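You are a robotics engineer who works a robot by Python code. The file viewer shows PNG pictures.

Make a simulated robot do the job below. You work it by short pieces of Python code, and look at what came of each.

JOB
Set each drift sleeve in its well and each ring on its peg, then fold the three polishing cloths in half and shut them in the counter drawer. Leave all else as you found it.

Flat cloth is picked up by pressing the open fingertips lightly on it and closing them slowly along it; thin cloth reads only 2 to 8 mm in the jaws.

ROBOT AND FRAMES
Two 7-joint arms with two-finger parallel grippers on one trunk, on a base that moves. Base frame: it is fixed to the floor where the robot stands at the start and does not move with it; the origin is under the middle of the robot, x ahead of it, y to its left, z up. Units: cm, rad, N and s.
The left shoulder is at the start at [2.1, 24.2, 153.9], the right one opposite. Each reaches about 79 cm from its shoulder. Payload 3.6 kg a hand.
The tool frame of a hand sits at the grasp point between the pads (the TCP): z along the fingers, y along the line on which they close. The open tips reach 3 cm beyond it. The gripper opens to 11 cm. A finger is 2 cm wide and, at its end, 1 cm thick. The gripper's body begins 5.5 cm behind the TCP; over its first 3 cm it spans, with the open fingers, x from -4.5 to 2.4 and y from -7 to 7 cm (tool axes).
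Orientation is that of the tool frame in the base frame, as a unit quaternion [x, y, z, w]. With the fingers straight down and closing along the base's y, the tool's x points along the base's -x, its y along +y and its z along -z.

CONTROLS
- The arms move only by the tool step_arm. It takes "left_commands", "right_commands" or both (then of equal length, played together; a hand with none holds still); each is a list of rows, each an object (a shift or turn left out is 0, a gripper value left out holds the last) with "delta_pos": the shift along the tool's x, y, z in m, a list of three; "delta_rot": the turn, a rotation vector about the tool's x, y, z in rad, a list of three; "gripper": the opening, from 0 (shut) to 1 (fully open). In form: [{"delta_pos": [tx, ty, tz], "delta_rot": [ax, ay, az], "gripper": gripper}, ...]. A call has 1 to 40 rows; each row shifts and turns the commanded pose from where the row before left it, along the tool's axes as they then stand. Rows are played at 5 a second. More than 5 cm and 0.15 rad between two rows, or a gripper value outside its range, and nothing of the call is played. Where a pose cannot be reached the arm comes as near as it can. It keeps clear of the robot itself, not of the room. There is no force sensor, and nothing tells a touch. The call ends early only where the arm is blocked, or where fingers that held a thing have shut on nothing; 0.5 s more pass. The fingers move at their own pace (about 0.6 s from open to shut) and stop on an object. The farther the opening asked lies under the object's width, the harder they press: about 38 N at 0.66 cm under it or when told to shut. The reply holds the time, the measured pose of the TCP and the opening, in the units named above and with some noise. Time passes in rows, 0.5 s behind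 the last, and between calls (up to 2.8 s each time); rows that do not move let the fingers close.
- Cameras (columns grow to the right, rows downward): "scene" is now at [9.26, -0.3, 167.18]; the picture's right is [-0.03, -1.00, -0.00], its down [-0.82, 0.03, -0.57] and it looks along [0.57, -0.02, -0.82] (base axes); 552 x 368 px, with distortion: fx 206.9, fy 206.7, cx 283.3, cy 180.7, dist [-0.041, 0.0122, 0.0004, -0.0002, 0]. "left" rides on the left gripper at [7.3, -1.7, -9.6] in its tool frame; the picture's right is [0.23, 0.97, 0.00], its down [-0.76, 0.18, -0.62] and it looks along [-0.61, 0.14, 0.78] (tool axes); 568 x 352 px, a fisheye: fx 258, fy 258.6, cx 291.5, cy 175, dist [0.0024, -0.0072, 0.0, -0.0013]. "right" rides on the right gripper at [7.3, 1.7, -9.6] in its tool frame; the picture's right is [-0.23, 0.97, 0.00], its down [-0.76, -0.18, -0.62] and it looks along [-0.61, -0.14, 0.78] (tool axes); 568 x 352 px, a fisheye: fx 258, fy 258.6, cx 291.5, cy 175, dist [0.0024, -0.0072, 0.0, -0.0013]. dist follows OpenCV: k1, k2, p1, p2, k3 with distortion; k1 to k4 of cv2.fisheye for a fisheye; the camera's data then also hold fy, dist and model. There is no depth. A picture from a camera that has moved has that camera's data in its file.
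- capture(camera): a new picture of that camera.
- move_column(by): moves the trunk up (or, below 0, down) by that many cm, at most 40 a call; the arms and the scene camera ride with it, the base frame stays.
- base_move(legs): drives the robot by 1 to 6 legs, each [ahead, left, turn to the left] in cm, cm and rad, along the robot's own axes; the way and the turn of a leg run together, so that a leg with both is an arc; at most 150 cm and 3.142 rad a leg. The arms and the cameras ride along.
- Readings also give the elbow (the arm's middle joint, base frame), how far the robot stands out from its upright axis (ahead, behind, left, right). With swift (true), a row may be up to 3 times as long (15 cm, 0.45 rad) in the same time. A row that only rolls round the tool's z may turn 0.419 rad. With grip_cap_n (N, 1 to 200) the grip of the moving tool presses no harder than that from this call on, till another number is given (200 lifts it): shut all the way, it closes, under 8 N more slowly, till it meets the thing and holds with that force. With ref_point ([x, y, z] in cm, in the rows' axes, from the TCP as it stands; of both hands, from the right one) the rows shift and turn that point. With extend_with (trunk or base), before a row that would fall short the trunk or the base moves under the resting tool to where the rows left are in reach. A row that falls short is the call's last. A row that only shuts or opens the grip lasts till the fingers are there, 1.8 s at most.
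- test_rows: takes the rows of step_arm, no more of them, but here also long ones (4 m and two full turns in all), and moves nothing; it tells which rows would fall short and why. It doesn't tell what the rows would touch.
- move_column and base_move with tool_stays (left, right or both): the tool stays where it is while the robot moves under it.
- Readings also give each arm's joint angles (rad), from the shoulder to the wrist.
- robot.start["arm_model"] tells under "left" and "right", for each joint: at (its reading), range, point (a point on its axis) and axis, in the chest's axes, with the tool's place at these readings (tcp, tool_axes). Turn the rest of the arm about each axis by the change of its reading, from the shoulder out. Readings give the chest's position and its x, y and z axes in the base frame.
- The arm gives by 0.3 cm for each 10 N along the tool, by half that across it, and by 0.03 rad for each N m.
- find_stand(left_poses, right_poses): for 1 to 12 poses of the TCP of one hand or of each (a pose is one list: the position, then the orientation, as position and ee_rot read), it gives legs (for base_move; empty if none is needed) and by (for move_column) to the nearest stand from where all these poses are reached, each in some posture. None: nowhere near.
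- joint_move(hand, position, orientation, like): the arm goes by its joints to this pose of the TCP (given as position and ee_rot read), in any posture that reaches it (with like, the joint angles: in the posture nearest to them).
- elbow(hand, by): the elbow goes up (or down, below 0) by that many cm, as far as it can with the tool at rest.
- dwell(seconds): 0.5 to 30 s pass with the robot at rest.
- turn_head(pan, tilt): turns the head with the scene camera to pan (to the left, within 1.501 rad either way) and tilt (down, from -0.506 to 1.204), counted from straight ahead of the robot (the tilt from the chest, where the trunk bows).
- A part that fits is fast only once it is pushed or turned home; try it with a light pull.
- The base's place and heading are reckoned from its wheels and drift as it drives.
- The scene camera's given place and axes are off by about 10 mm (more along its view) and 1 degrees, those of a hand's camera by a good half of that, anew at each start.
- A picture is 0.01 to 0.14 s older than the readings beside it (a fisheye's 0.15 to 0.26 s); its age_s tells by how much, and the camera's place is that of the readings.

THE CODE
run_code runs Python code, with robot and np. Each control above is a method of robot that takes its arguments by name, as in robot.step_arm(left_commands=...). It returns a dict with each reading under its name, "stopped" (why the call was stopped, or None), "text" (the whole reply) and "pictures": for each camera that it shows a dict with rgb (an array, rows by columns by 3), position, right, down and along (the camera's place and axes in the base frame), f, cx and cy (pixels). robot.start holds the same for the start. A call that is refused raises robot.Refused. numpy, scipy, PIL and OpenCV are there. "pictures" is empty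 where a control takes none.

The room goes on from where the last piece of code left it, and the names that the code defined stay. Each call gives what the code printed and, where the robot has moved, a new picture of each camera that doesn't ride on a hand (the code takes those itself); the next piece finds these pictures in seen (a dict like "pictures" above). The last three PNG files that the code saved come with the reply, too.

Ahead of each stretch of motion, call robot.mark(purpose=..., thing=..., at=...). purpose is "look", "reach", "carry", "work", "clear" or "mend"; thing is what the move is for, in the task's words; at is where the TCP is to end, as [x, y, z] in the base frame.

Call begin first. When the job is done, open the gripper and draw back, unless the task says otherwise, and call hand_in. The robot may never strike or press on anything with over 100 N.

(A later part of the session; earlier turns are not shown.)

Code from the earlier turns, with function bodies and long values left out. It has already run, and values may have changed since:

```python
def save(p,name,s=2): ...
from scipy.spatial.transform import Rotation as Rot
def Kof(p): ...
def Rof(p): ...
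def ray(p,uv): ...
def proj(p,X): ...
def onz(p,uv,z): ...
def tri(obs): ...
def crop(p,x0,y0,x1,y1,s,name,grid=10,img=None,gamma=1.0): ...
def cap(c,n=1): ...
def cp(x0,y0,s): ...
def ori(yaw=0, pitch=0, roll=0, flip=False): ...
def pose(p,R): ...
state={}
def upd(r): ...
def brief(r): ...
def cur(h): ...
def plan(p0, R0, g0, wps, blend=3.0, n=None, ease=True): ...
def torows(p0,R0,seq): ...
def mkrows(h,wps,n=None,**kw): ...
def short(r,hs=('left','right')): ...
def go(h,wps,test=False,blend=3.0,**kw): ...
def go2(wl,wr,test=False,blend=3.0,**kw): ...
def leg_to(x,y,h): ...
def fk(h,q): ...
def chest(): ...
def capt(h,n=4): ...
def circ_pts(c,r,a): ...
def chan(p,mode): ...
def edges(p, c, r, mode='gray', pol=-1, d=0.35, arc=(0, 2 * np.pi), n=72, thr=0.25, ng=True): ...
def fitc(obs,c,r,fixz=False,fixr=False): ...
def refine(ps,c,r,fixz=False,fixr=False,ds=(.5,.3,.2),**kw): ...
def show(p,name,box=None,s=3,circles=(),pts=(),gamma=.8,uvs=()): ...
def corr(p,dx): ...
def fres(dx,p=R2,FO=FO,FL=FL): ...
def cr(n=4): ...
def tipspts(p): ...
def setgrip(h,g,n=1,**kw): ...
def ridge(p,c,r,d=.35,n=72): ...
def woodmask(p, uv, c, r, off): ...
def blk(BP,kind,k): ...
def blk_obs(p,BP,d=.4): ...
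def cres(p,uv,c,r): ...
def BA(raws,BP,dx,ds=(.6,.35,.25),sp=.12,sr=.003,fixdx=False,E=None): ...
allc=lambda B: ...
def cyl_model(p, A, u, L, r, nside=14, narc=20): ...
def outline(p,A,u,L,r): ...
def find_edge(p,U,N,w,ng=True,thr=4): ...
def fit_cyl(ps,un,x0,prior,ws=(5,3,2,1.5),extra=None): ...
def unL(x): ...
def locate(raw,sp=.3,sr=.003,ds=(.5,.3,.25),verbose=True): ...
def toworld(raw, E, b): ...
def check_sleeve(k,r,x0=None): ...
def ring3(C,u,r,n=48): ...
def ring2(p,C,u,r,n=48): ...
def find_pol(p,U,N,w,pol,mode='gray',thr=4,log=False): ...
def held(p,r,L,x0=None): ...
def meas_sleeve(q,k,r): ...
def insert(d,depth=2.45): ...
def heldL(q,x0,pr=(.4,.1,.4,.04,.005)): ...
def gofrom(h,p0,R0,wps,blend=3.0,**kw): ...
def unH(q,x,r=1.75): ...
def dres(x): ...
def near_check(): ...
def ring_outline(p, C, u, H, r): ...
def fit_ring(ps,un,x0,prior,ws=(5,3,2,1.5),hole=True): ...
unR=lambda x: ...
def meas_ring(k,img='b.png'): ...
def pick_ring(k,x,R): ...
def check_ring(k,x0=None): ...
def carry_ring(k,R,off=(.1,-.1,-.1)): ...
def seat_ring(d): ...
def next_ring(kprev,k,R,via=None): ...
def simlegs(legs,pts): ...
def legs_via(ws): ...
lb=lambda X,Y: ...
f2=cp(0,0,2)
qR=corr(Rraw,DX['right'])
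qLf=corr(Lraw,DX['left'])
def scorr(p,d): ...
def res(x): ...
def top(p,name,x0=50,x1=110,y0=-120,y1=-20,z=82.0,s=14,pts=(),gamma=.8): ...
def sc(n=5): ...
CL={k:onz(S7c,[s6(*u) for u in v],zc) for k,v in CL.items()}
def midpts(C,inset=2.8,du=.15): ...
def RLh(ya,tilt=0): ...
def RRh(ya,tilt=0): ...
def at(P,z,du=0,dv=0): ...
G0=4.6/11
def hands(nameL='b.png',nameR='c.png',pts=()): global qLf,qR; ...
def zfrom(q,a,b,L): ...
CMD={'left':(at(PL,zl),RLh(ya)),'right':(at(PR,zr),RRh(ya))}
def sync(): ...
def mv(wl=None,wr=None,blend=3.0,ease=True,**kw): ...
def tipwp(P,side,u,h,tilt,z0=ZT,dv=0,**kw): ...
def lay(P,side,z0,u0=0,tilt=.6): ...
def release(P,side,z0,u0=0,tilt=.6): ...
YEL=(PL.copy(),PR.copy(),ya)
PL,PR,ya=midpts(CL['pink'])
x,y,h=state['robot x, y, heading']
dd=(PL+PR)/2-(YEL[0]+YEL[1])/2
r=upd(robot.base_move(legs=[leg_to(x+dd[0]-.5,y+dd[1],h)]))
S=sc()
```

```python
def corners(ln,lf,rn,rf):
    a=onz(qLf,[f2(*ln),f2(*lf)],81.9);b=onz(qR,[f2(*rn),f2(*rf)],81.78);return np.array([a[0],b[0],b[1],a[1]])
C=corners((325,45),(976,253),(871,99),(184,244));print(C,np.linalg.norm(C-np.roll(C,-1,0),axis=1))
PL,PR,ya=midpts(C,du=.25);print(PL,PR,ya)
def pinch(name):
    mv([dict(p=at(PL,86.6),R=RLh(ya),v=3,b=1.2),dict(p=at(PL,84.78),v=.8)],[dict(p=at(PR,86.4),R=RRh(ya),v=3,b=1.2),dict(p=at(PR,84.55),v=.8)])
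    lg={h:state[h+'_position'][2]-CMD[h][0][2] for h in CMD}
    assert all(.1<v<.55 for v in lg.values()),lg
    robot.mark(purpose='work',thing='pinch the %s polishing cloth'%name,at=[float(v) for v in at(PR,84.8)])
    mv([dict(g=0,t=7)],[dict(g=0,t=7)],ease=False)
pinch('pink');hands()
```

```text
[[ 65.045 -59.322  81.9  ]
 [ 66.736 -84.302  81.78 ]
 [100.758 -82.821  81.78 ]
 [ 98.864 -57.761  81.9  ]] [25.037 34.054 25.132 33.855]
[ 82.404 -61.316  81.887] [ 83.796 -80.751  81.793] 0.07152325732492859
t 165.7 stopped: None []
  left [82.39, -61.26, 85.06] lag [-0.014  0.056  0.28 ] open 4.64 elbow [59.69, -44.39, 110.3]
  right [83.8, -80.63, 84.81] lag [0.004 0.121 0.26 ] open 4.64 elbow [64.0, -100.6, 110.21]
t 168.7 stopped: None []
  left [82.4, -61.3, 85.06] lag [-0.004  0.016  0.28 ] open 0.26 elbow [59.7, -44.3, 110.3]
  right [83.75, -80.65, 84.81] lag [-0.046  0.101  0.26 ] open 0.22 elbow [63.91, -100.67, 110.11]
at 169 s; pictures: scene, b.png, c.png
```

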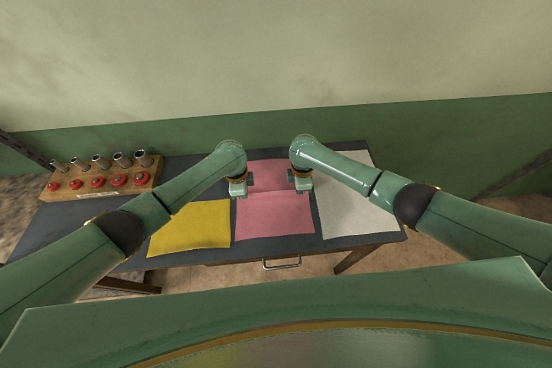

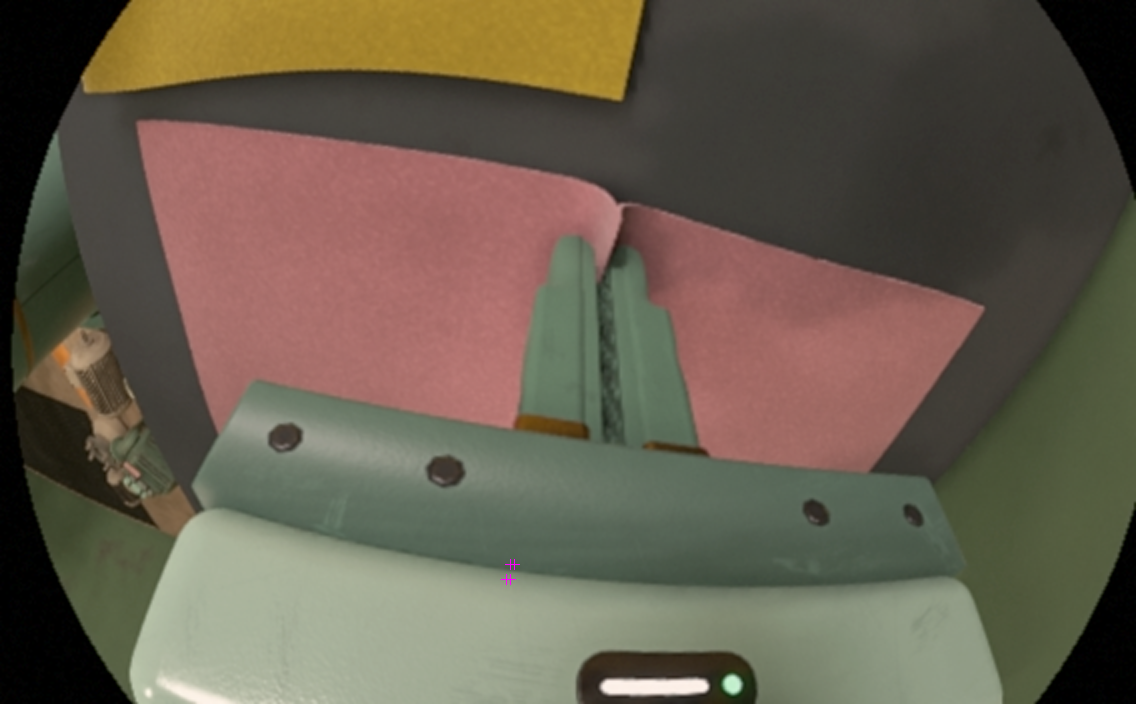

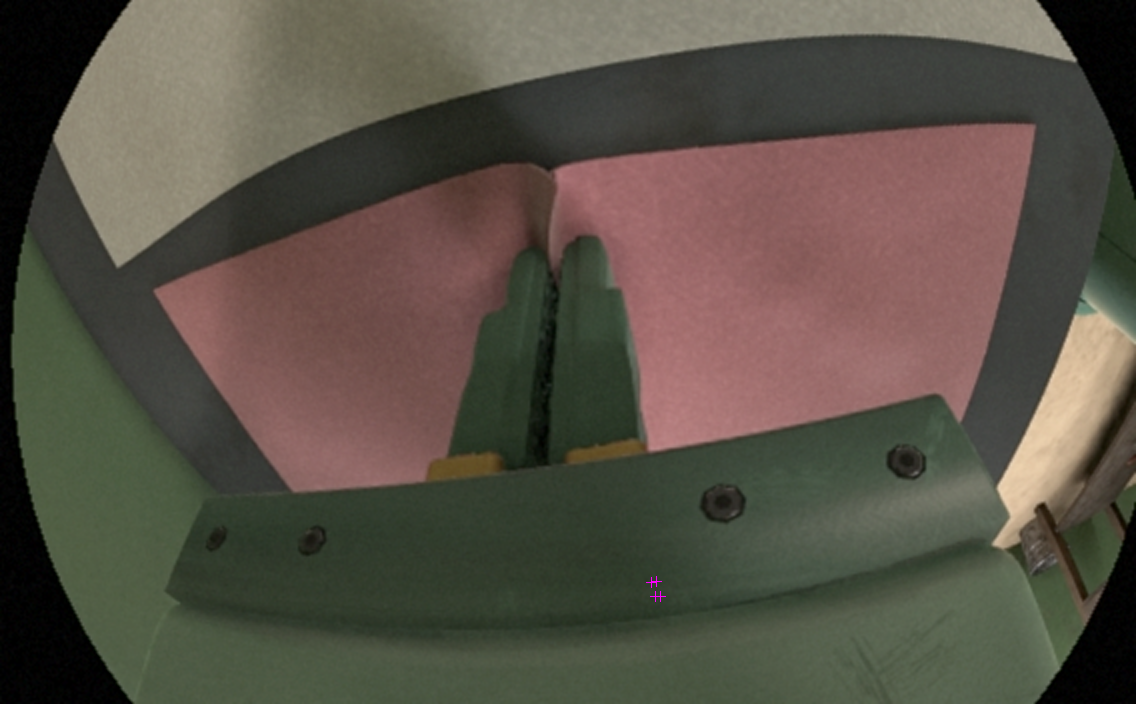

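```python
def fold(name,dv=0):
    robot.mark(purpose='work',thing='fold the %s polishing cloth'%name,at=[float(v) for v in at(PR,85.9,-17)])
    W=[]
    for P,s,z0 in((PL,'L',82.0),(PR,'R',81.8)):
        W.append([tipwp(P,s,.4,13,0,z0,v=2.6,b=0),tipwp(P,s,.5,16.3,0,z0,v=1.3,b=0),dict(t=1,b=0)]+lay(P,s,z0))
    mv(*W)
fold('pink');hands();S=sc();crop(S,190,130,380,290,7,'a.png',grid=0)
```

```text
t 173.5 stopped: None []
  left [65.56, -62.48, 86.11] lag [0.007 0.044 0.034] open 0.26 elbow [46.9, -35.89, 106.91]
  right [66.92, -81.86, 85.91] lag [-0.026  0.098  0.034] open 0.22 elbow [52.79, -111.09, 106.31]
at 174 s; pictures: scene, b.png, c.png, a.png
```

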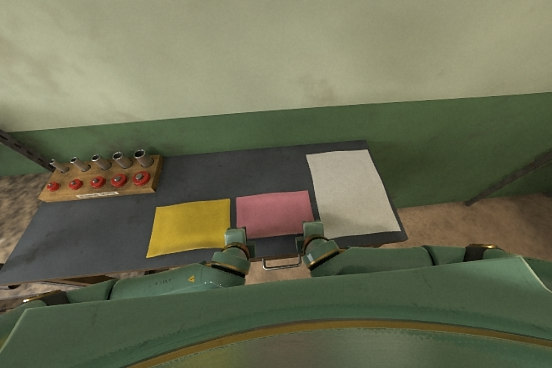

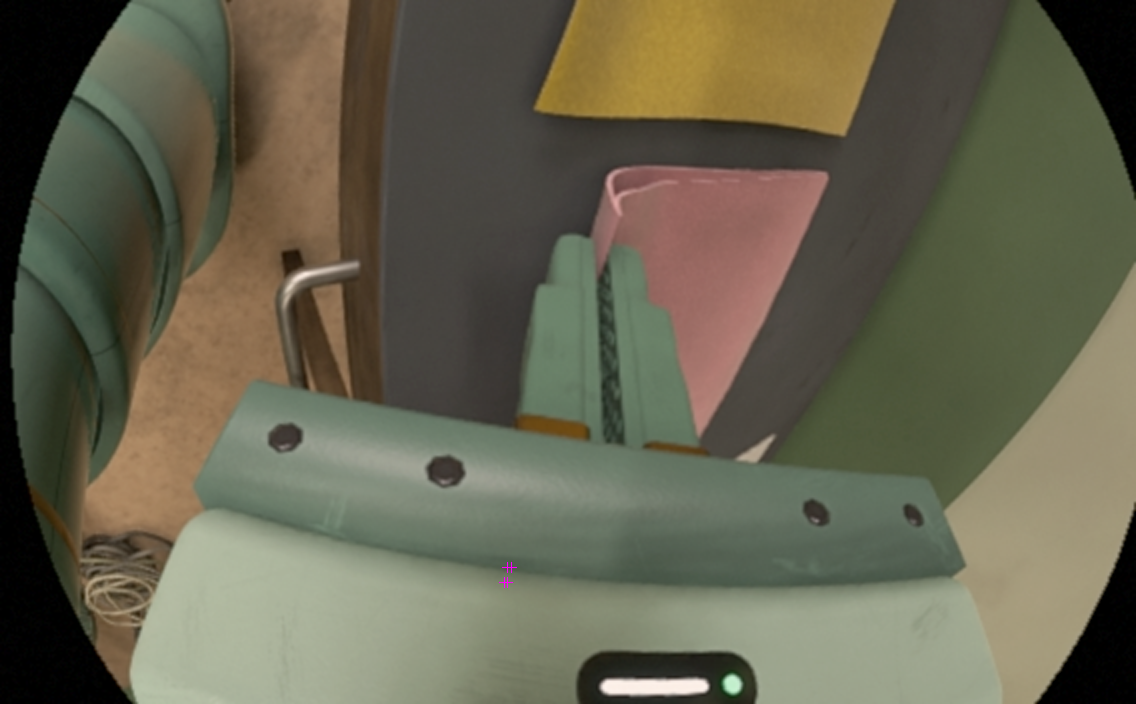

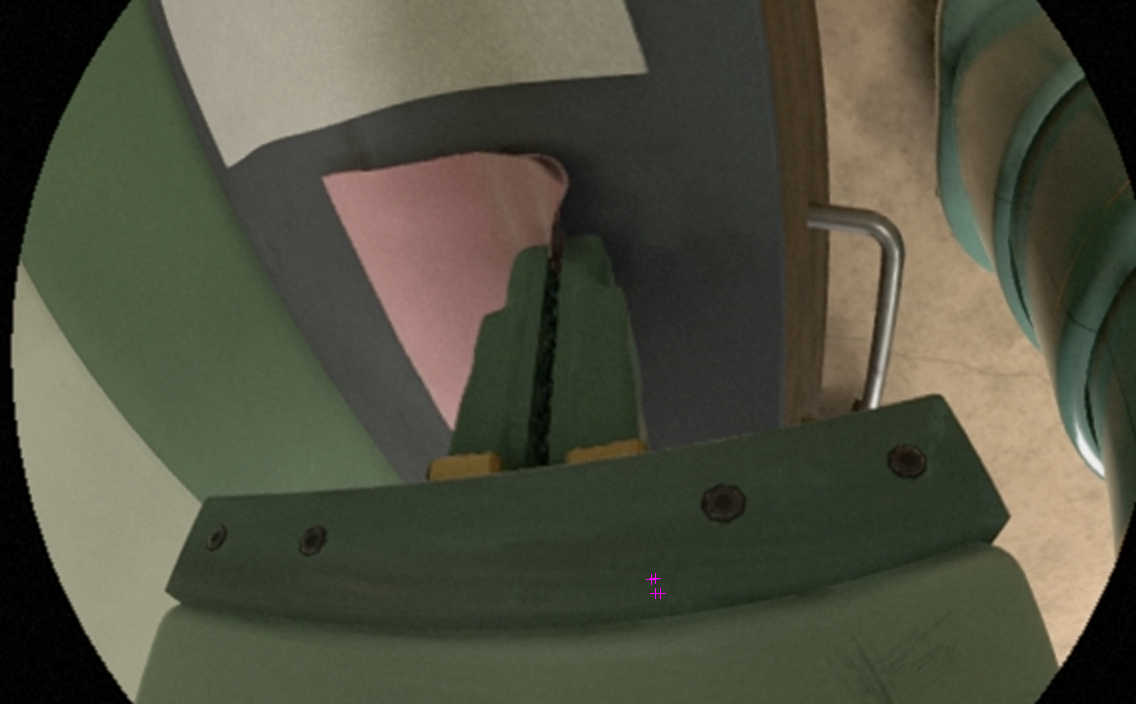

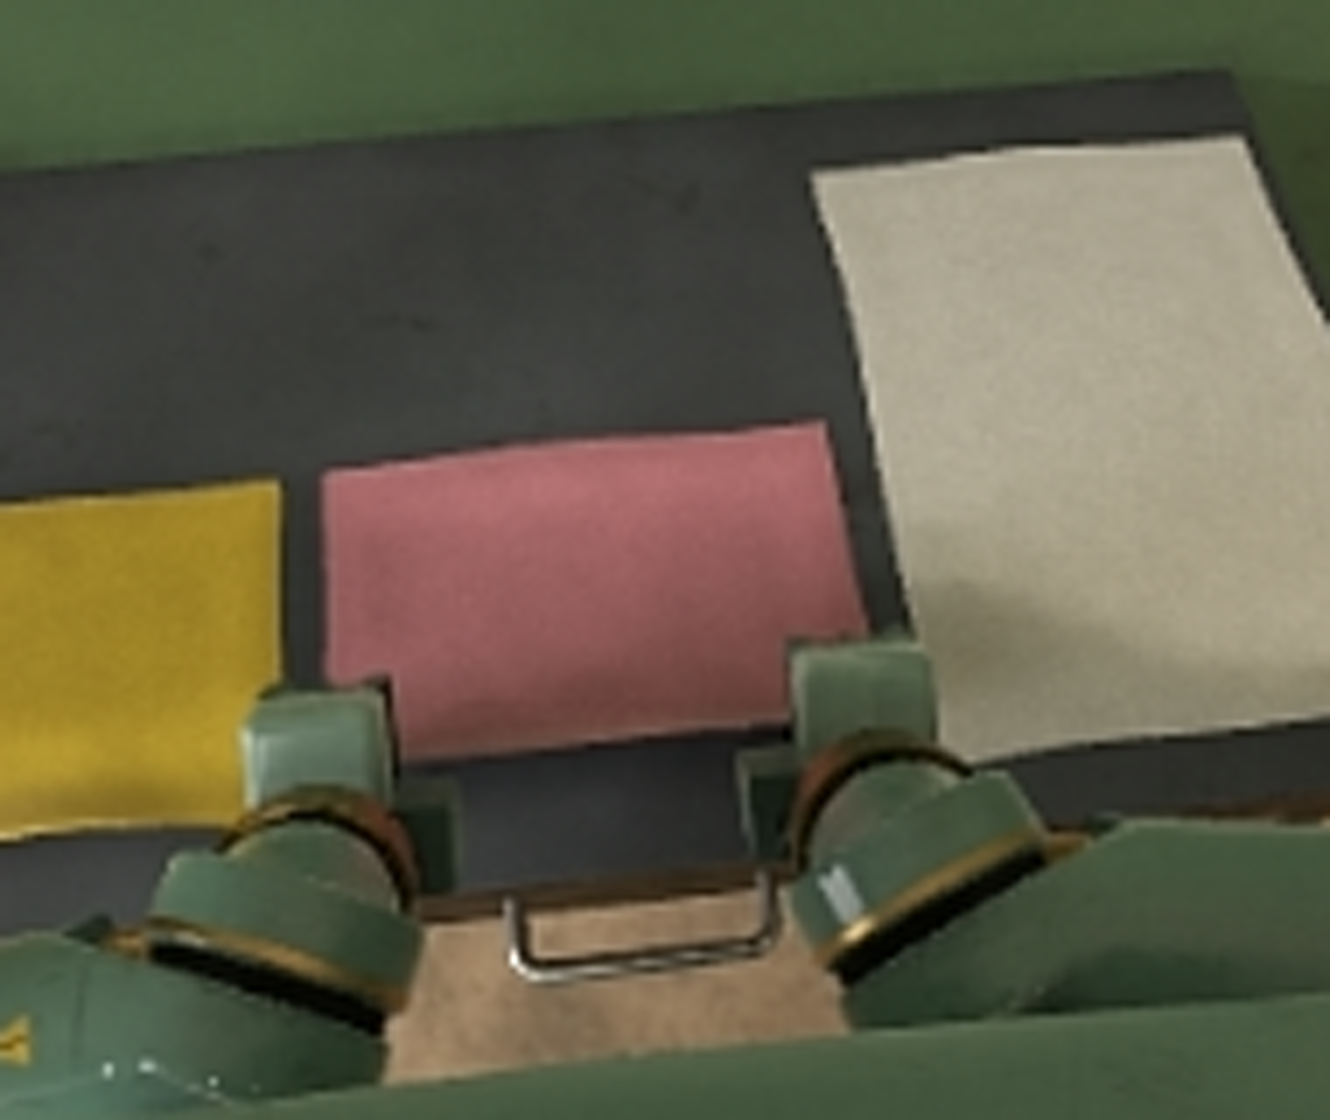

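```python
Hviews=(qLf,qR,S);s7=cp(190,130,7)
print('handle L',tri([(qLf,f2(290,283)),(S,s7(522,970))]),'R',tri([(qR,f2(888,228)),(S,s7(770,945))]))
print('post ends',tri([(qLf,f2(359,268)),(S,s7(511,900))]),tri([(qR,f2(808,215)),(S,s7(765,872))]))
robot.mark(purpose='clear',thing='pink polishing cloth',at=[float(v) for v in at(PR,92,-2)])
mv(release(PL,'L',82.0)+[tipwp(PL,'L',-3,8,0,82,v=4)],release(PR,'R',81.8)+[tipwp(PR,'R',-3,8,0,81.8,v=4)])
PINK=(PL.copy(),PR.copy(),ya)
S=sc();print('leg',onz(S,[[334,270],[338,274]],0))
robot.mark(purpose='reach',thing='white polishing cloth',at=[85.4,-108,84.8])
r=upd(robot.base_move(legs=[leg_to(36.3,-97.5,.075)]));short(r);print(state['robot x, y, heading']);sync()
S=sc();top(S,'a.png',y0=-130,y1=-30,pts=list(CL['white']));hands(pts=list(CL['white']))
```

```text
handle L (array([ 60.073, -68.245,  73.496]), [0.02, 0.02]) R (array([ 60.893, -79.843,  74.038]), [0.06, 0.06])
post ends (array([ 63.176, -67.675,  73.811]), [0.03, 0.03]) (array([ 64.1  , -79.803,  74.344]), [0.0, 0.0])
t 176.2 stopped: None []
  left [79.39, -61.45, 93.08] lag [-0.022  0.081  0.08 ] open 4.58 elbow [58.41, -41.71, 110.08]
  right [80.82, -80.87, 92.88] lag [0.016 0.095 0.08 ] open 4.61 elbow [63.01, -103.5, 109.68]
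leg [[  69.81  -107.692    0.   ]
 [  67.284 -109.946    0.   ]]
t 178.3 stopped: None []
  left [77.73, -83.98, 93.03] [0.679, 0.734, -0.001, 0.0] open 4.58 elbow [56.61, -64.4, 110.11] q [0.67, 0.326, -0.937, 1.587, 1.421, -2.129, 0.052]
  right [79.23, -103.4, 92.88] [0.734, -0.679, 0.001, 0.001] open 4.61 elbow [61.48, -126.3, 109.7] q [0.668, 0.267, -0.937, 1.552, 1.389, -2.143, 0.068]
[36.23, -98.02, 0.077]
at 178 s; pictures: scene, a.png, b.png, c.png
```

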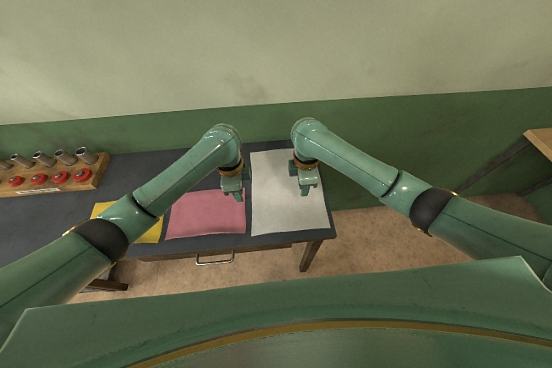

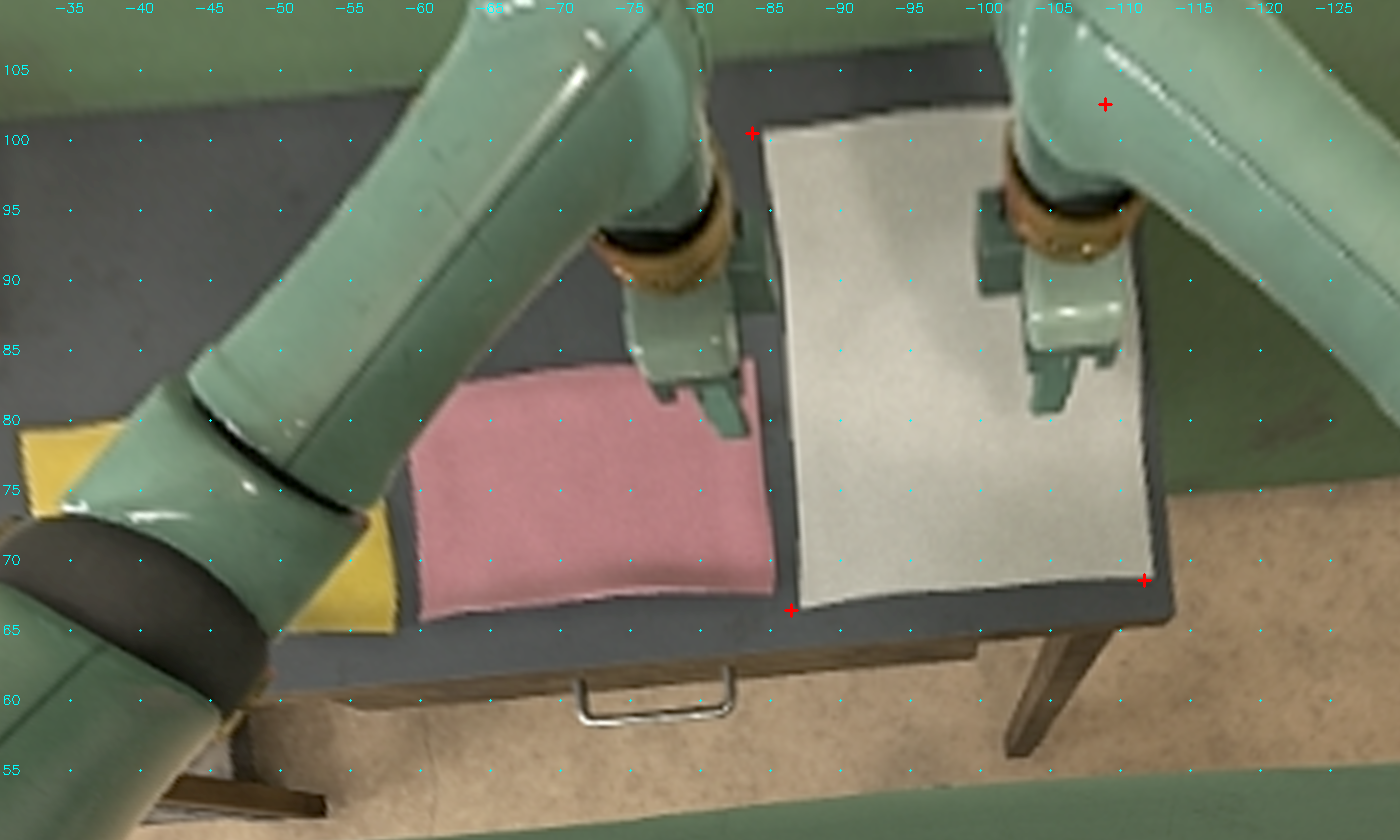

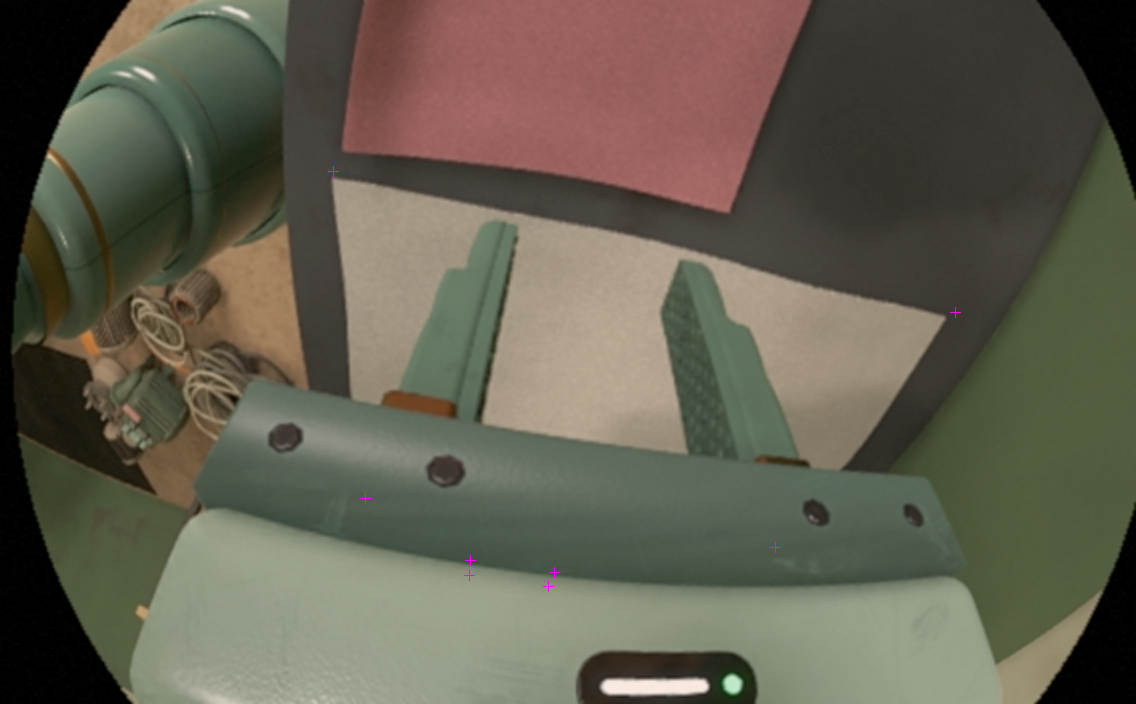

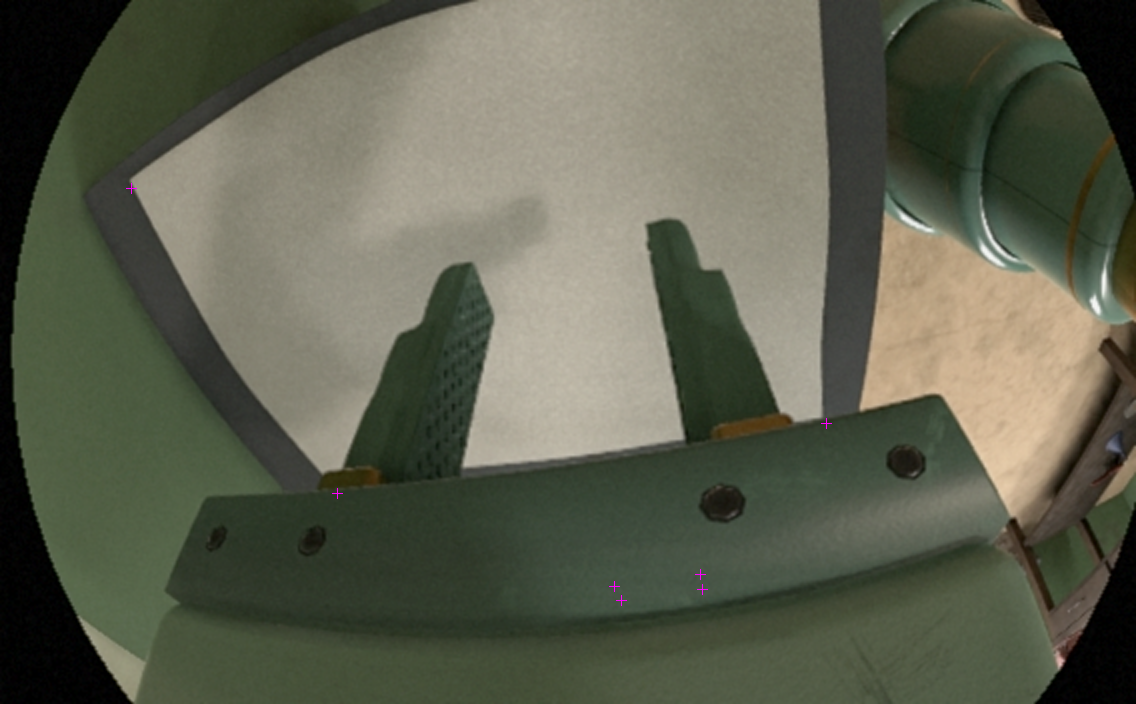

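```python
print('floor things',onz(qLf,[f2(*u) for u in[(205,272),(140,292),(235,348),(285,380)]],0))
a=onz(qLf,[f2(331,178),f2(946,316)],81.9);rf=onz(qR,f2(129,181),81.78)[0];print(a,rf,CL['white'])
C=np.array([a[0],CL['white'][1]+[.1,-.55,0],rf,a[1]]);print(np.linalg.norm(C-np.roll(C,-1,0),axis=1))
PL,PR,ya=midpts(C,du=.3);print(PL,PR,ya)
go2([dict(p=at(PL,84.8),R=RLh(ya))],[dict(p=at(PR,84.6),R=RRh(ya))],test=True)
pinch('white');hands()
```

```text
floor things [[  -8.84  -160.316    0.   ]
 [ -39.438 -174.509    0.   ]
 [  -1.618 -186.103    0.   ]
 [  15.789 -193.734    0.   ]]
[[ 66.271 -86.924  81.9  ]
 [ 99.934 -84.226  81.9  ]] [ 102.733 -109.451   81.78 ] [[  66.415  -86.54    81.95 ]
 [  68.568 -111.759   81.95 ]
 [ 102.55  -108.985   81.95 ]
 [ 100.471  -83.734   81.95 ]]
[25.497 34.186 25.38  33.771]
[ 83.687 -88.33   81.896] [  85.713 -108.064   81.869] 0.10231424389606454
4 every row is in reach
t 180.1 stopped: None []
  left [83.66, -88.37, 85.06] lag [-0.027 -0.04   0.28 ] open 4.58 elbow [60.19, -73.21, 111.41]
  right [85.75, -108.08, 84.78] lag [ 0.037 -0.016  0.23 ] open 4.64 elbow [62.9, -124.51, 110.6]
t 183.2 stopped: None []
  left [83.73, -88.43, 85.04] lag [ 0.043 -0.1    0.26 ] open 0.22 elbow [60.19, -73.3, 111.4]
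  right [85.7, -108.04, 84.81] lag [-0.013  0.024  0.26 ] open 0.22 elbow [62.83, -124.49, 110.6]
at 183 s; pictures: scene, b.png, c.png
```

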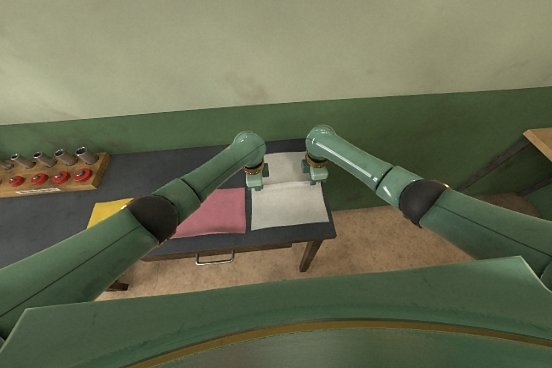

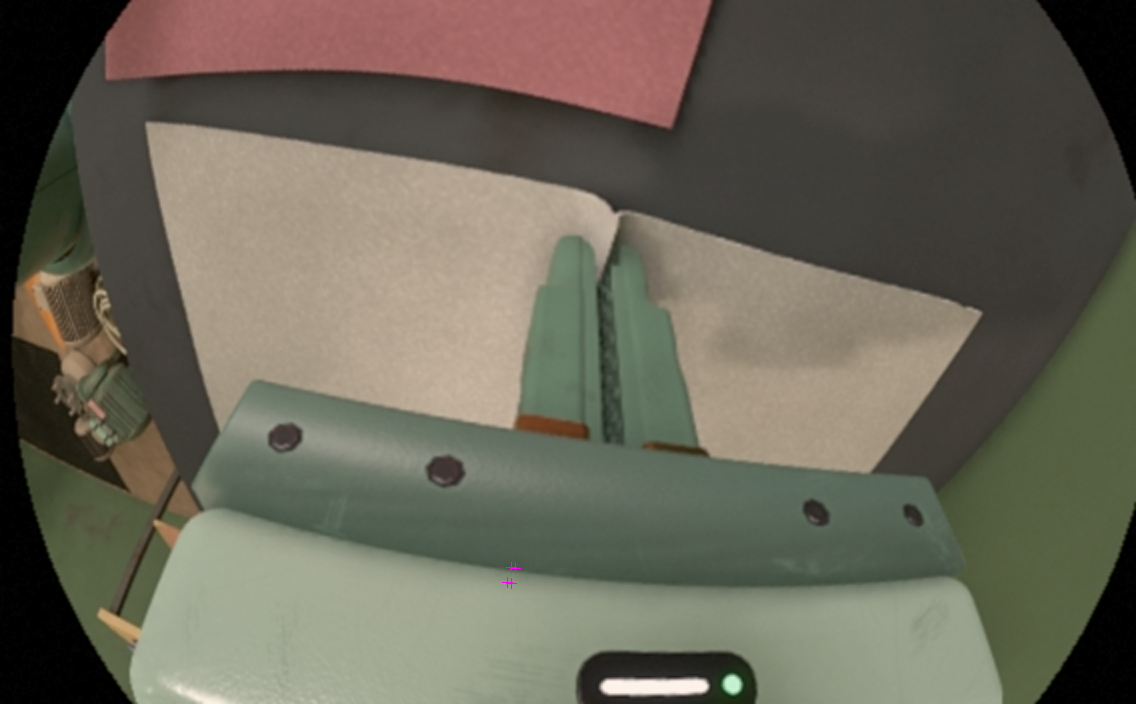

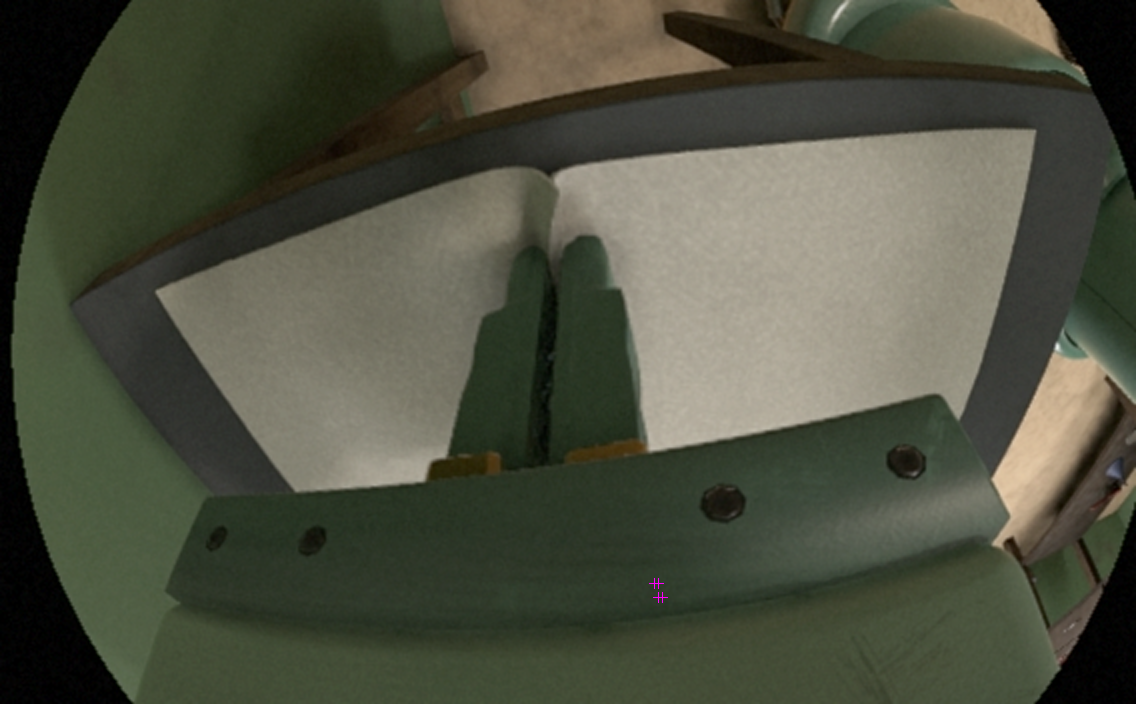

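```python
fold('white');hands();S=sc();crop(S,150,130,350,290,7,'a.png',grid=0)
```

```text
t 187.9 stopped: None []
  left [66.83, -90.1, 86.12] lag [-0.051 -0.044  0.044] open 0.26 elbow [47.29, -63.9, 105.3]
  right [68.89, -109.76, 85.85] lag [-0.017  0.029 -0.026] open 0.22 elbow [47.91, -137.29, 107.11]
at 188 s; pictures: scene, b.png, c.png, a.png
```

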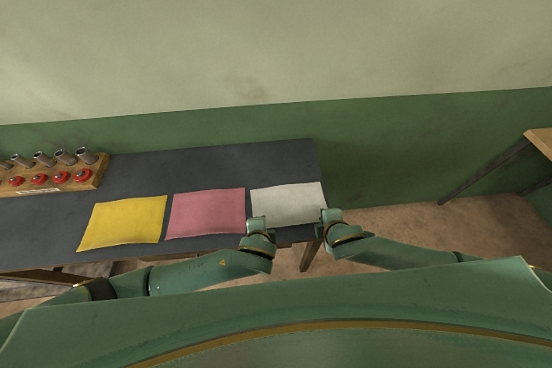

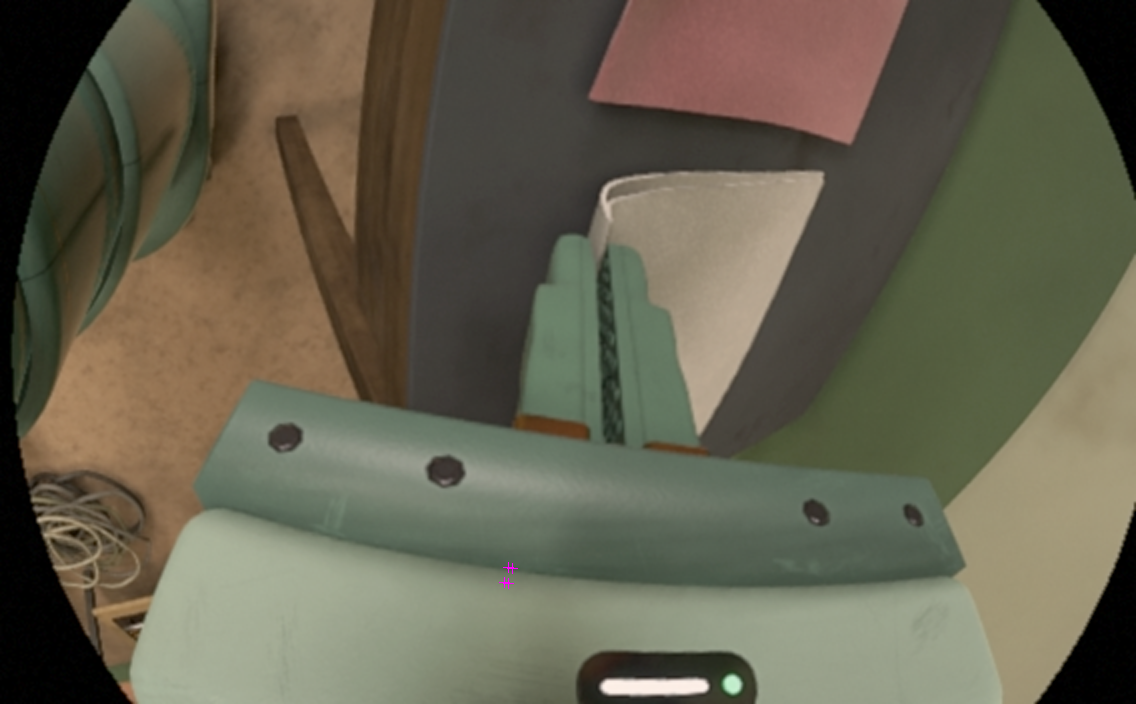

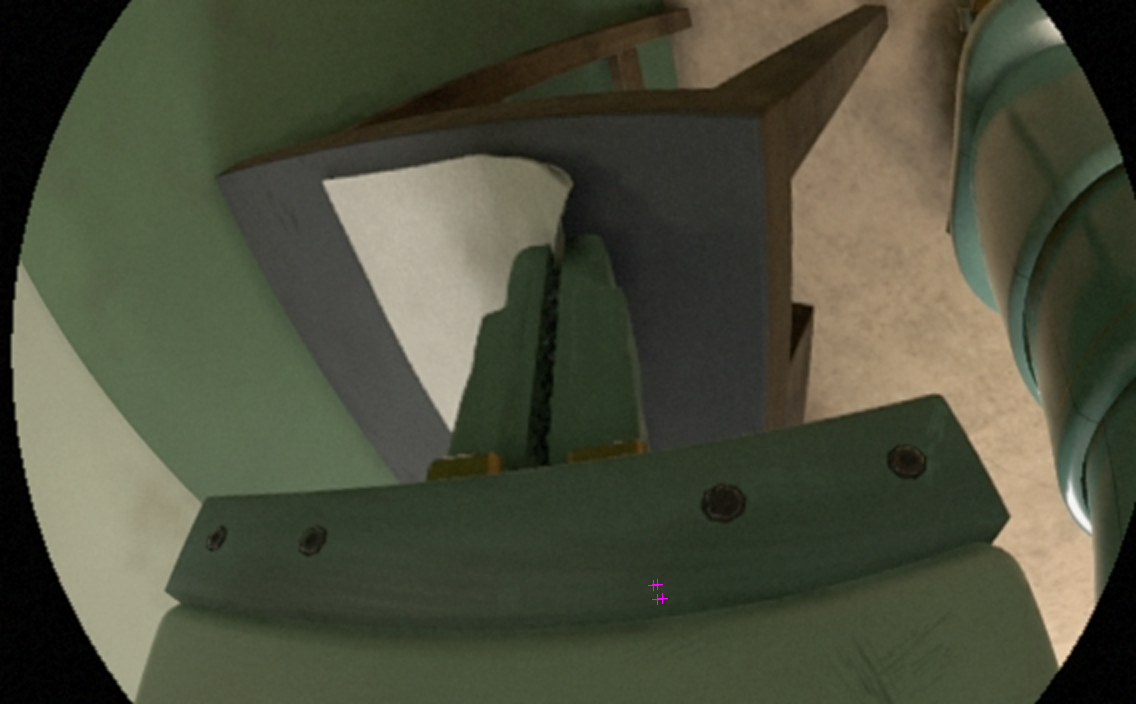

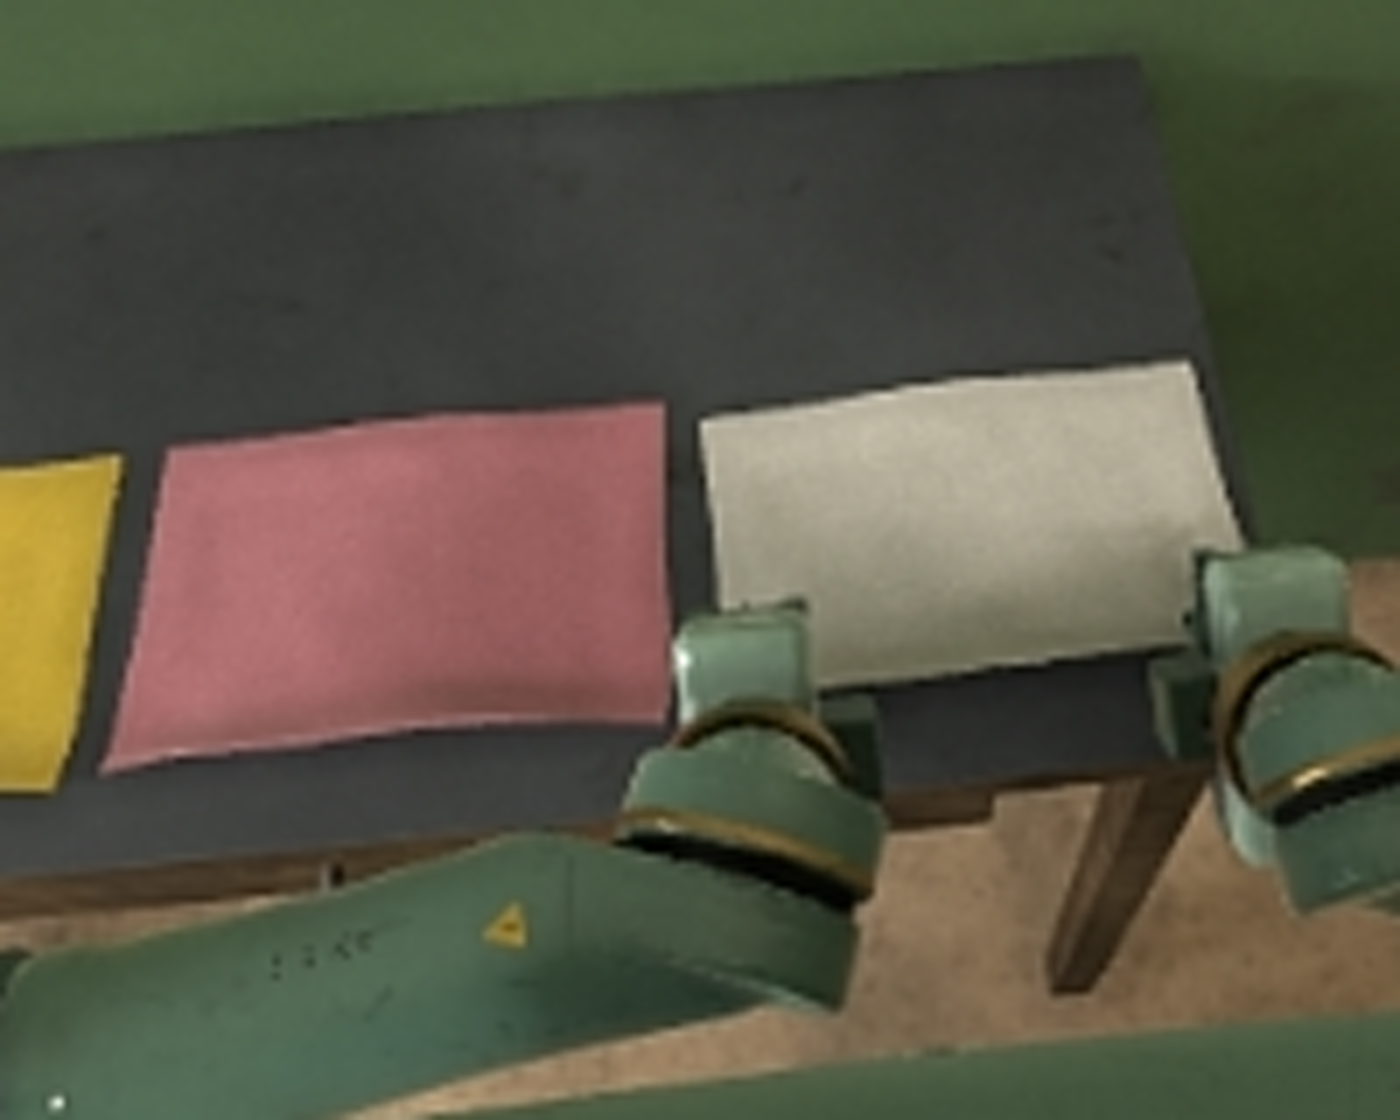

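```python
bx,by_,bh=state['robot x, y, heading'];Rb=Rot.from_euler('z',bh).as_matrix()
def girth(q,uv):
    d=ray(q,uv)[0];o=q['position'];t=((np.array([bx,by_])-o[:2])@d[:2])/(d[:2]@d[:2]);P=o+t*d
    return np.round(np.r_[Rb.T@(P-[bx,by_,0]),np.hypot(P[0]-bx,P[1]-by_)],1)
for u in[(975,20),(957,70),(955,140),(953,230),(965,280),(1000,330),(1030,385),(1055,460),(1075,520),(1092,560)]: print('R',u,girth(qR,f2(*u)))
for u in[(215,20),(212,100),(205,190),(170,240),(130,265),(85,325),(50,385),(25,430)]: print('L',u,girth(qLf,f2(*u)))
s7=cp(150,130,7);print('edge',onz(S,[s7(10,877),s7(1150,765)],81.8))
print('drawer right bottom',tri([(S,s7(992,822)),(qR,f2(813,307))]))
```

```text
R (975, 20) [  -2.5   -3.9 -184.8    4.6]
R (957, 70) [ 14.    5.7 -76.2  15.1]
R (955, 140) [19.   4.4  4.9 19.5]
R (953, 230) [20.5  3.7 40.3 20.8]
R (965, 280) [19.1  4.4 48.6 19.6]
R (1000, 330) [15.5  5.5 53.3 16.4]
R (1030, 385) [12.7  5.8 59.  14. ]
R (1055, 460) [10.7  5.7 66.  12.1]
R (1075, 520) [ 9.1  5.4 70.7 10.6]
R (1092, 560) [ 7.8  5.1 73.6  9.3]
L (215, 20) [   6.4   -6.  -188.2    8.8]
L (212, 100) [18.6 -5.4  9.2 19.4]
L (205, 190) [20.2 -4.3 49.7 20.6]
L (170, 240) [17.2 -6.1 54.4 18.2]
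L (130, 265) [13.6 -7.1 55.2 15.3]
L (85, 325) [10.8 -7.1 62.  13. ]
L (50, 385) [ 9.2 -6.9 67.7 11.5]
L (25, 430) [ 8.  -6.6 71.3 10.4]
edge [[  61.231  -57.171   81.8  ]
 [  65.358 -106.838   81.8  ]]
drawer right bottom (array([  66.085, -100.179,   69.775]), [0.02, 0.02])
at 188 s; pictures: none, as the robot has not moved
```

```python
WHI=(PL.copy(),PR.copy(),ya)
robot.mark(purpose='clear',thing='white polishing cloth',at=[float(v) for v in at(PR,97,-12)])
mv(release(PL,'L',82.0)+[dict(p=[68,-76,95],R=RLh(.083,.5),g=3.2/11)],release(PR,'R',81.8)+[dict(p=at(PR,97,-12),R=RRh(.083),g=3.4/11)])
robot.mark(purpose='reach',thing='counter drawer handle',at=[59.5,-74.3,75])
r=upd(robot.base_move(legs=[leg_to(18.6,-98.5,.08)]));print(r['stopped'],state['robot x, y, heading'])
r=upd(robot.move_column(by=-5));brief(r);sync()
S=sc();top(S,'a.png',x0=40,x1=100,y0=-125,y1=-25);hands()
```

```text
t 190.7 stopped: None []
  left [68.04, -76.03, 95.08] lag [ 0.04 -0.03  0.08] open 3.14 elbow [44.29, -51.77, 111.91]
  right [73.76, -109.36, 97.0] lag [-0.016 -0.071  0.   ] open 3.55 elbow [57.39, -132.11, 108.6]
None [18.44, -98.45, 0.088]
stopped: None
clock: 193.7
left_position: [49.93, -76.21, 90.17]
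left_ee_rot: [0.654, 0.715, 0.182, 0.165]
left_opening: 3.14
left_joint angles: [0.192, 0.763, -0.869, 2.309, 0.691, -1.796, 0.063]
left_elbow: [23.99, -53.69, 104.91]
right_position: [55.98, -109.49, 92.07]
right_ee_rot: [0.74, -0.672, 0.001, -0.002]
right_opening: 3.55
right_joint angles: [0.948, 0.658, -1.342, 1.99, 1.613, -1.93, 0.305]
right_elbow: [47.1, -137.11, 112.18]
trunk travel left (down, up): [-40.1, 36.2]
robot x, y, heading: [18.49, -98.45, 0.088]
stands out: [42.0, 32.0, 52.0, 48.0]
chest position: [21.03, -98.17, 128.73]
chest axes: [[0.9938, 0.0847, -0.0724], [-0.085, 0.9964, -0.0001], [0.0722, 0.0062, 0.9974]]
head pan, tilt: [-0.101, 1.002]
at 194 s; pictures: scene, a.png, b.png, c.png
```

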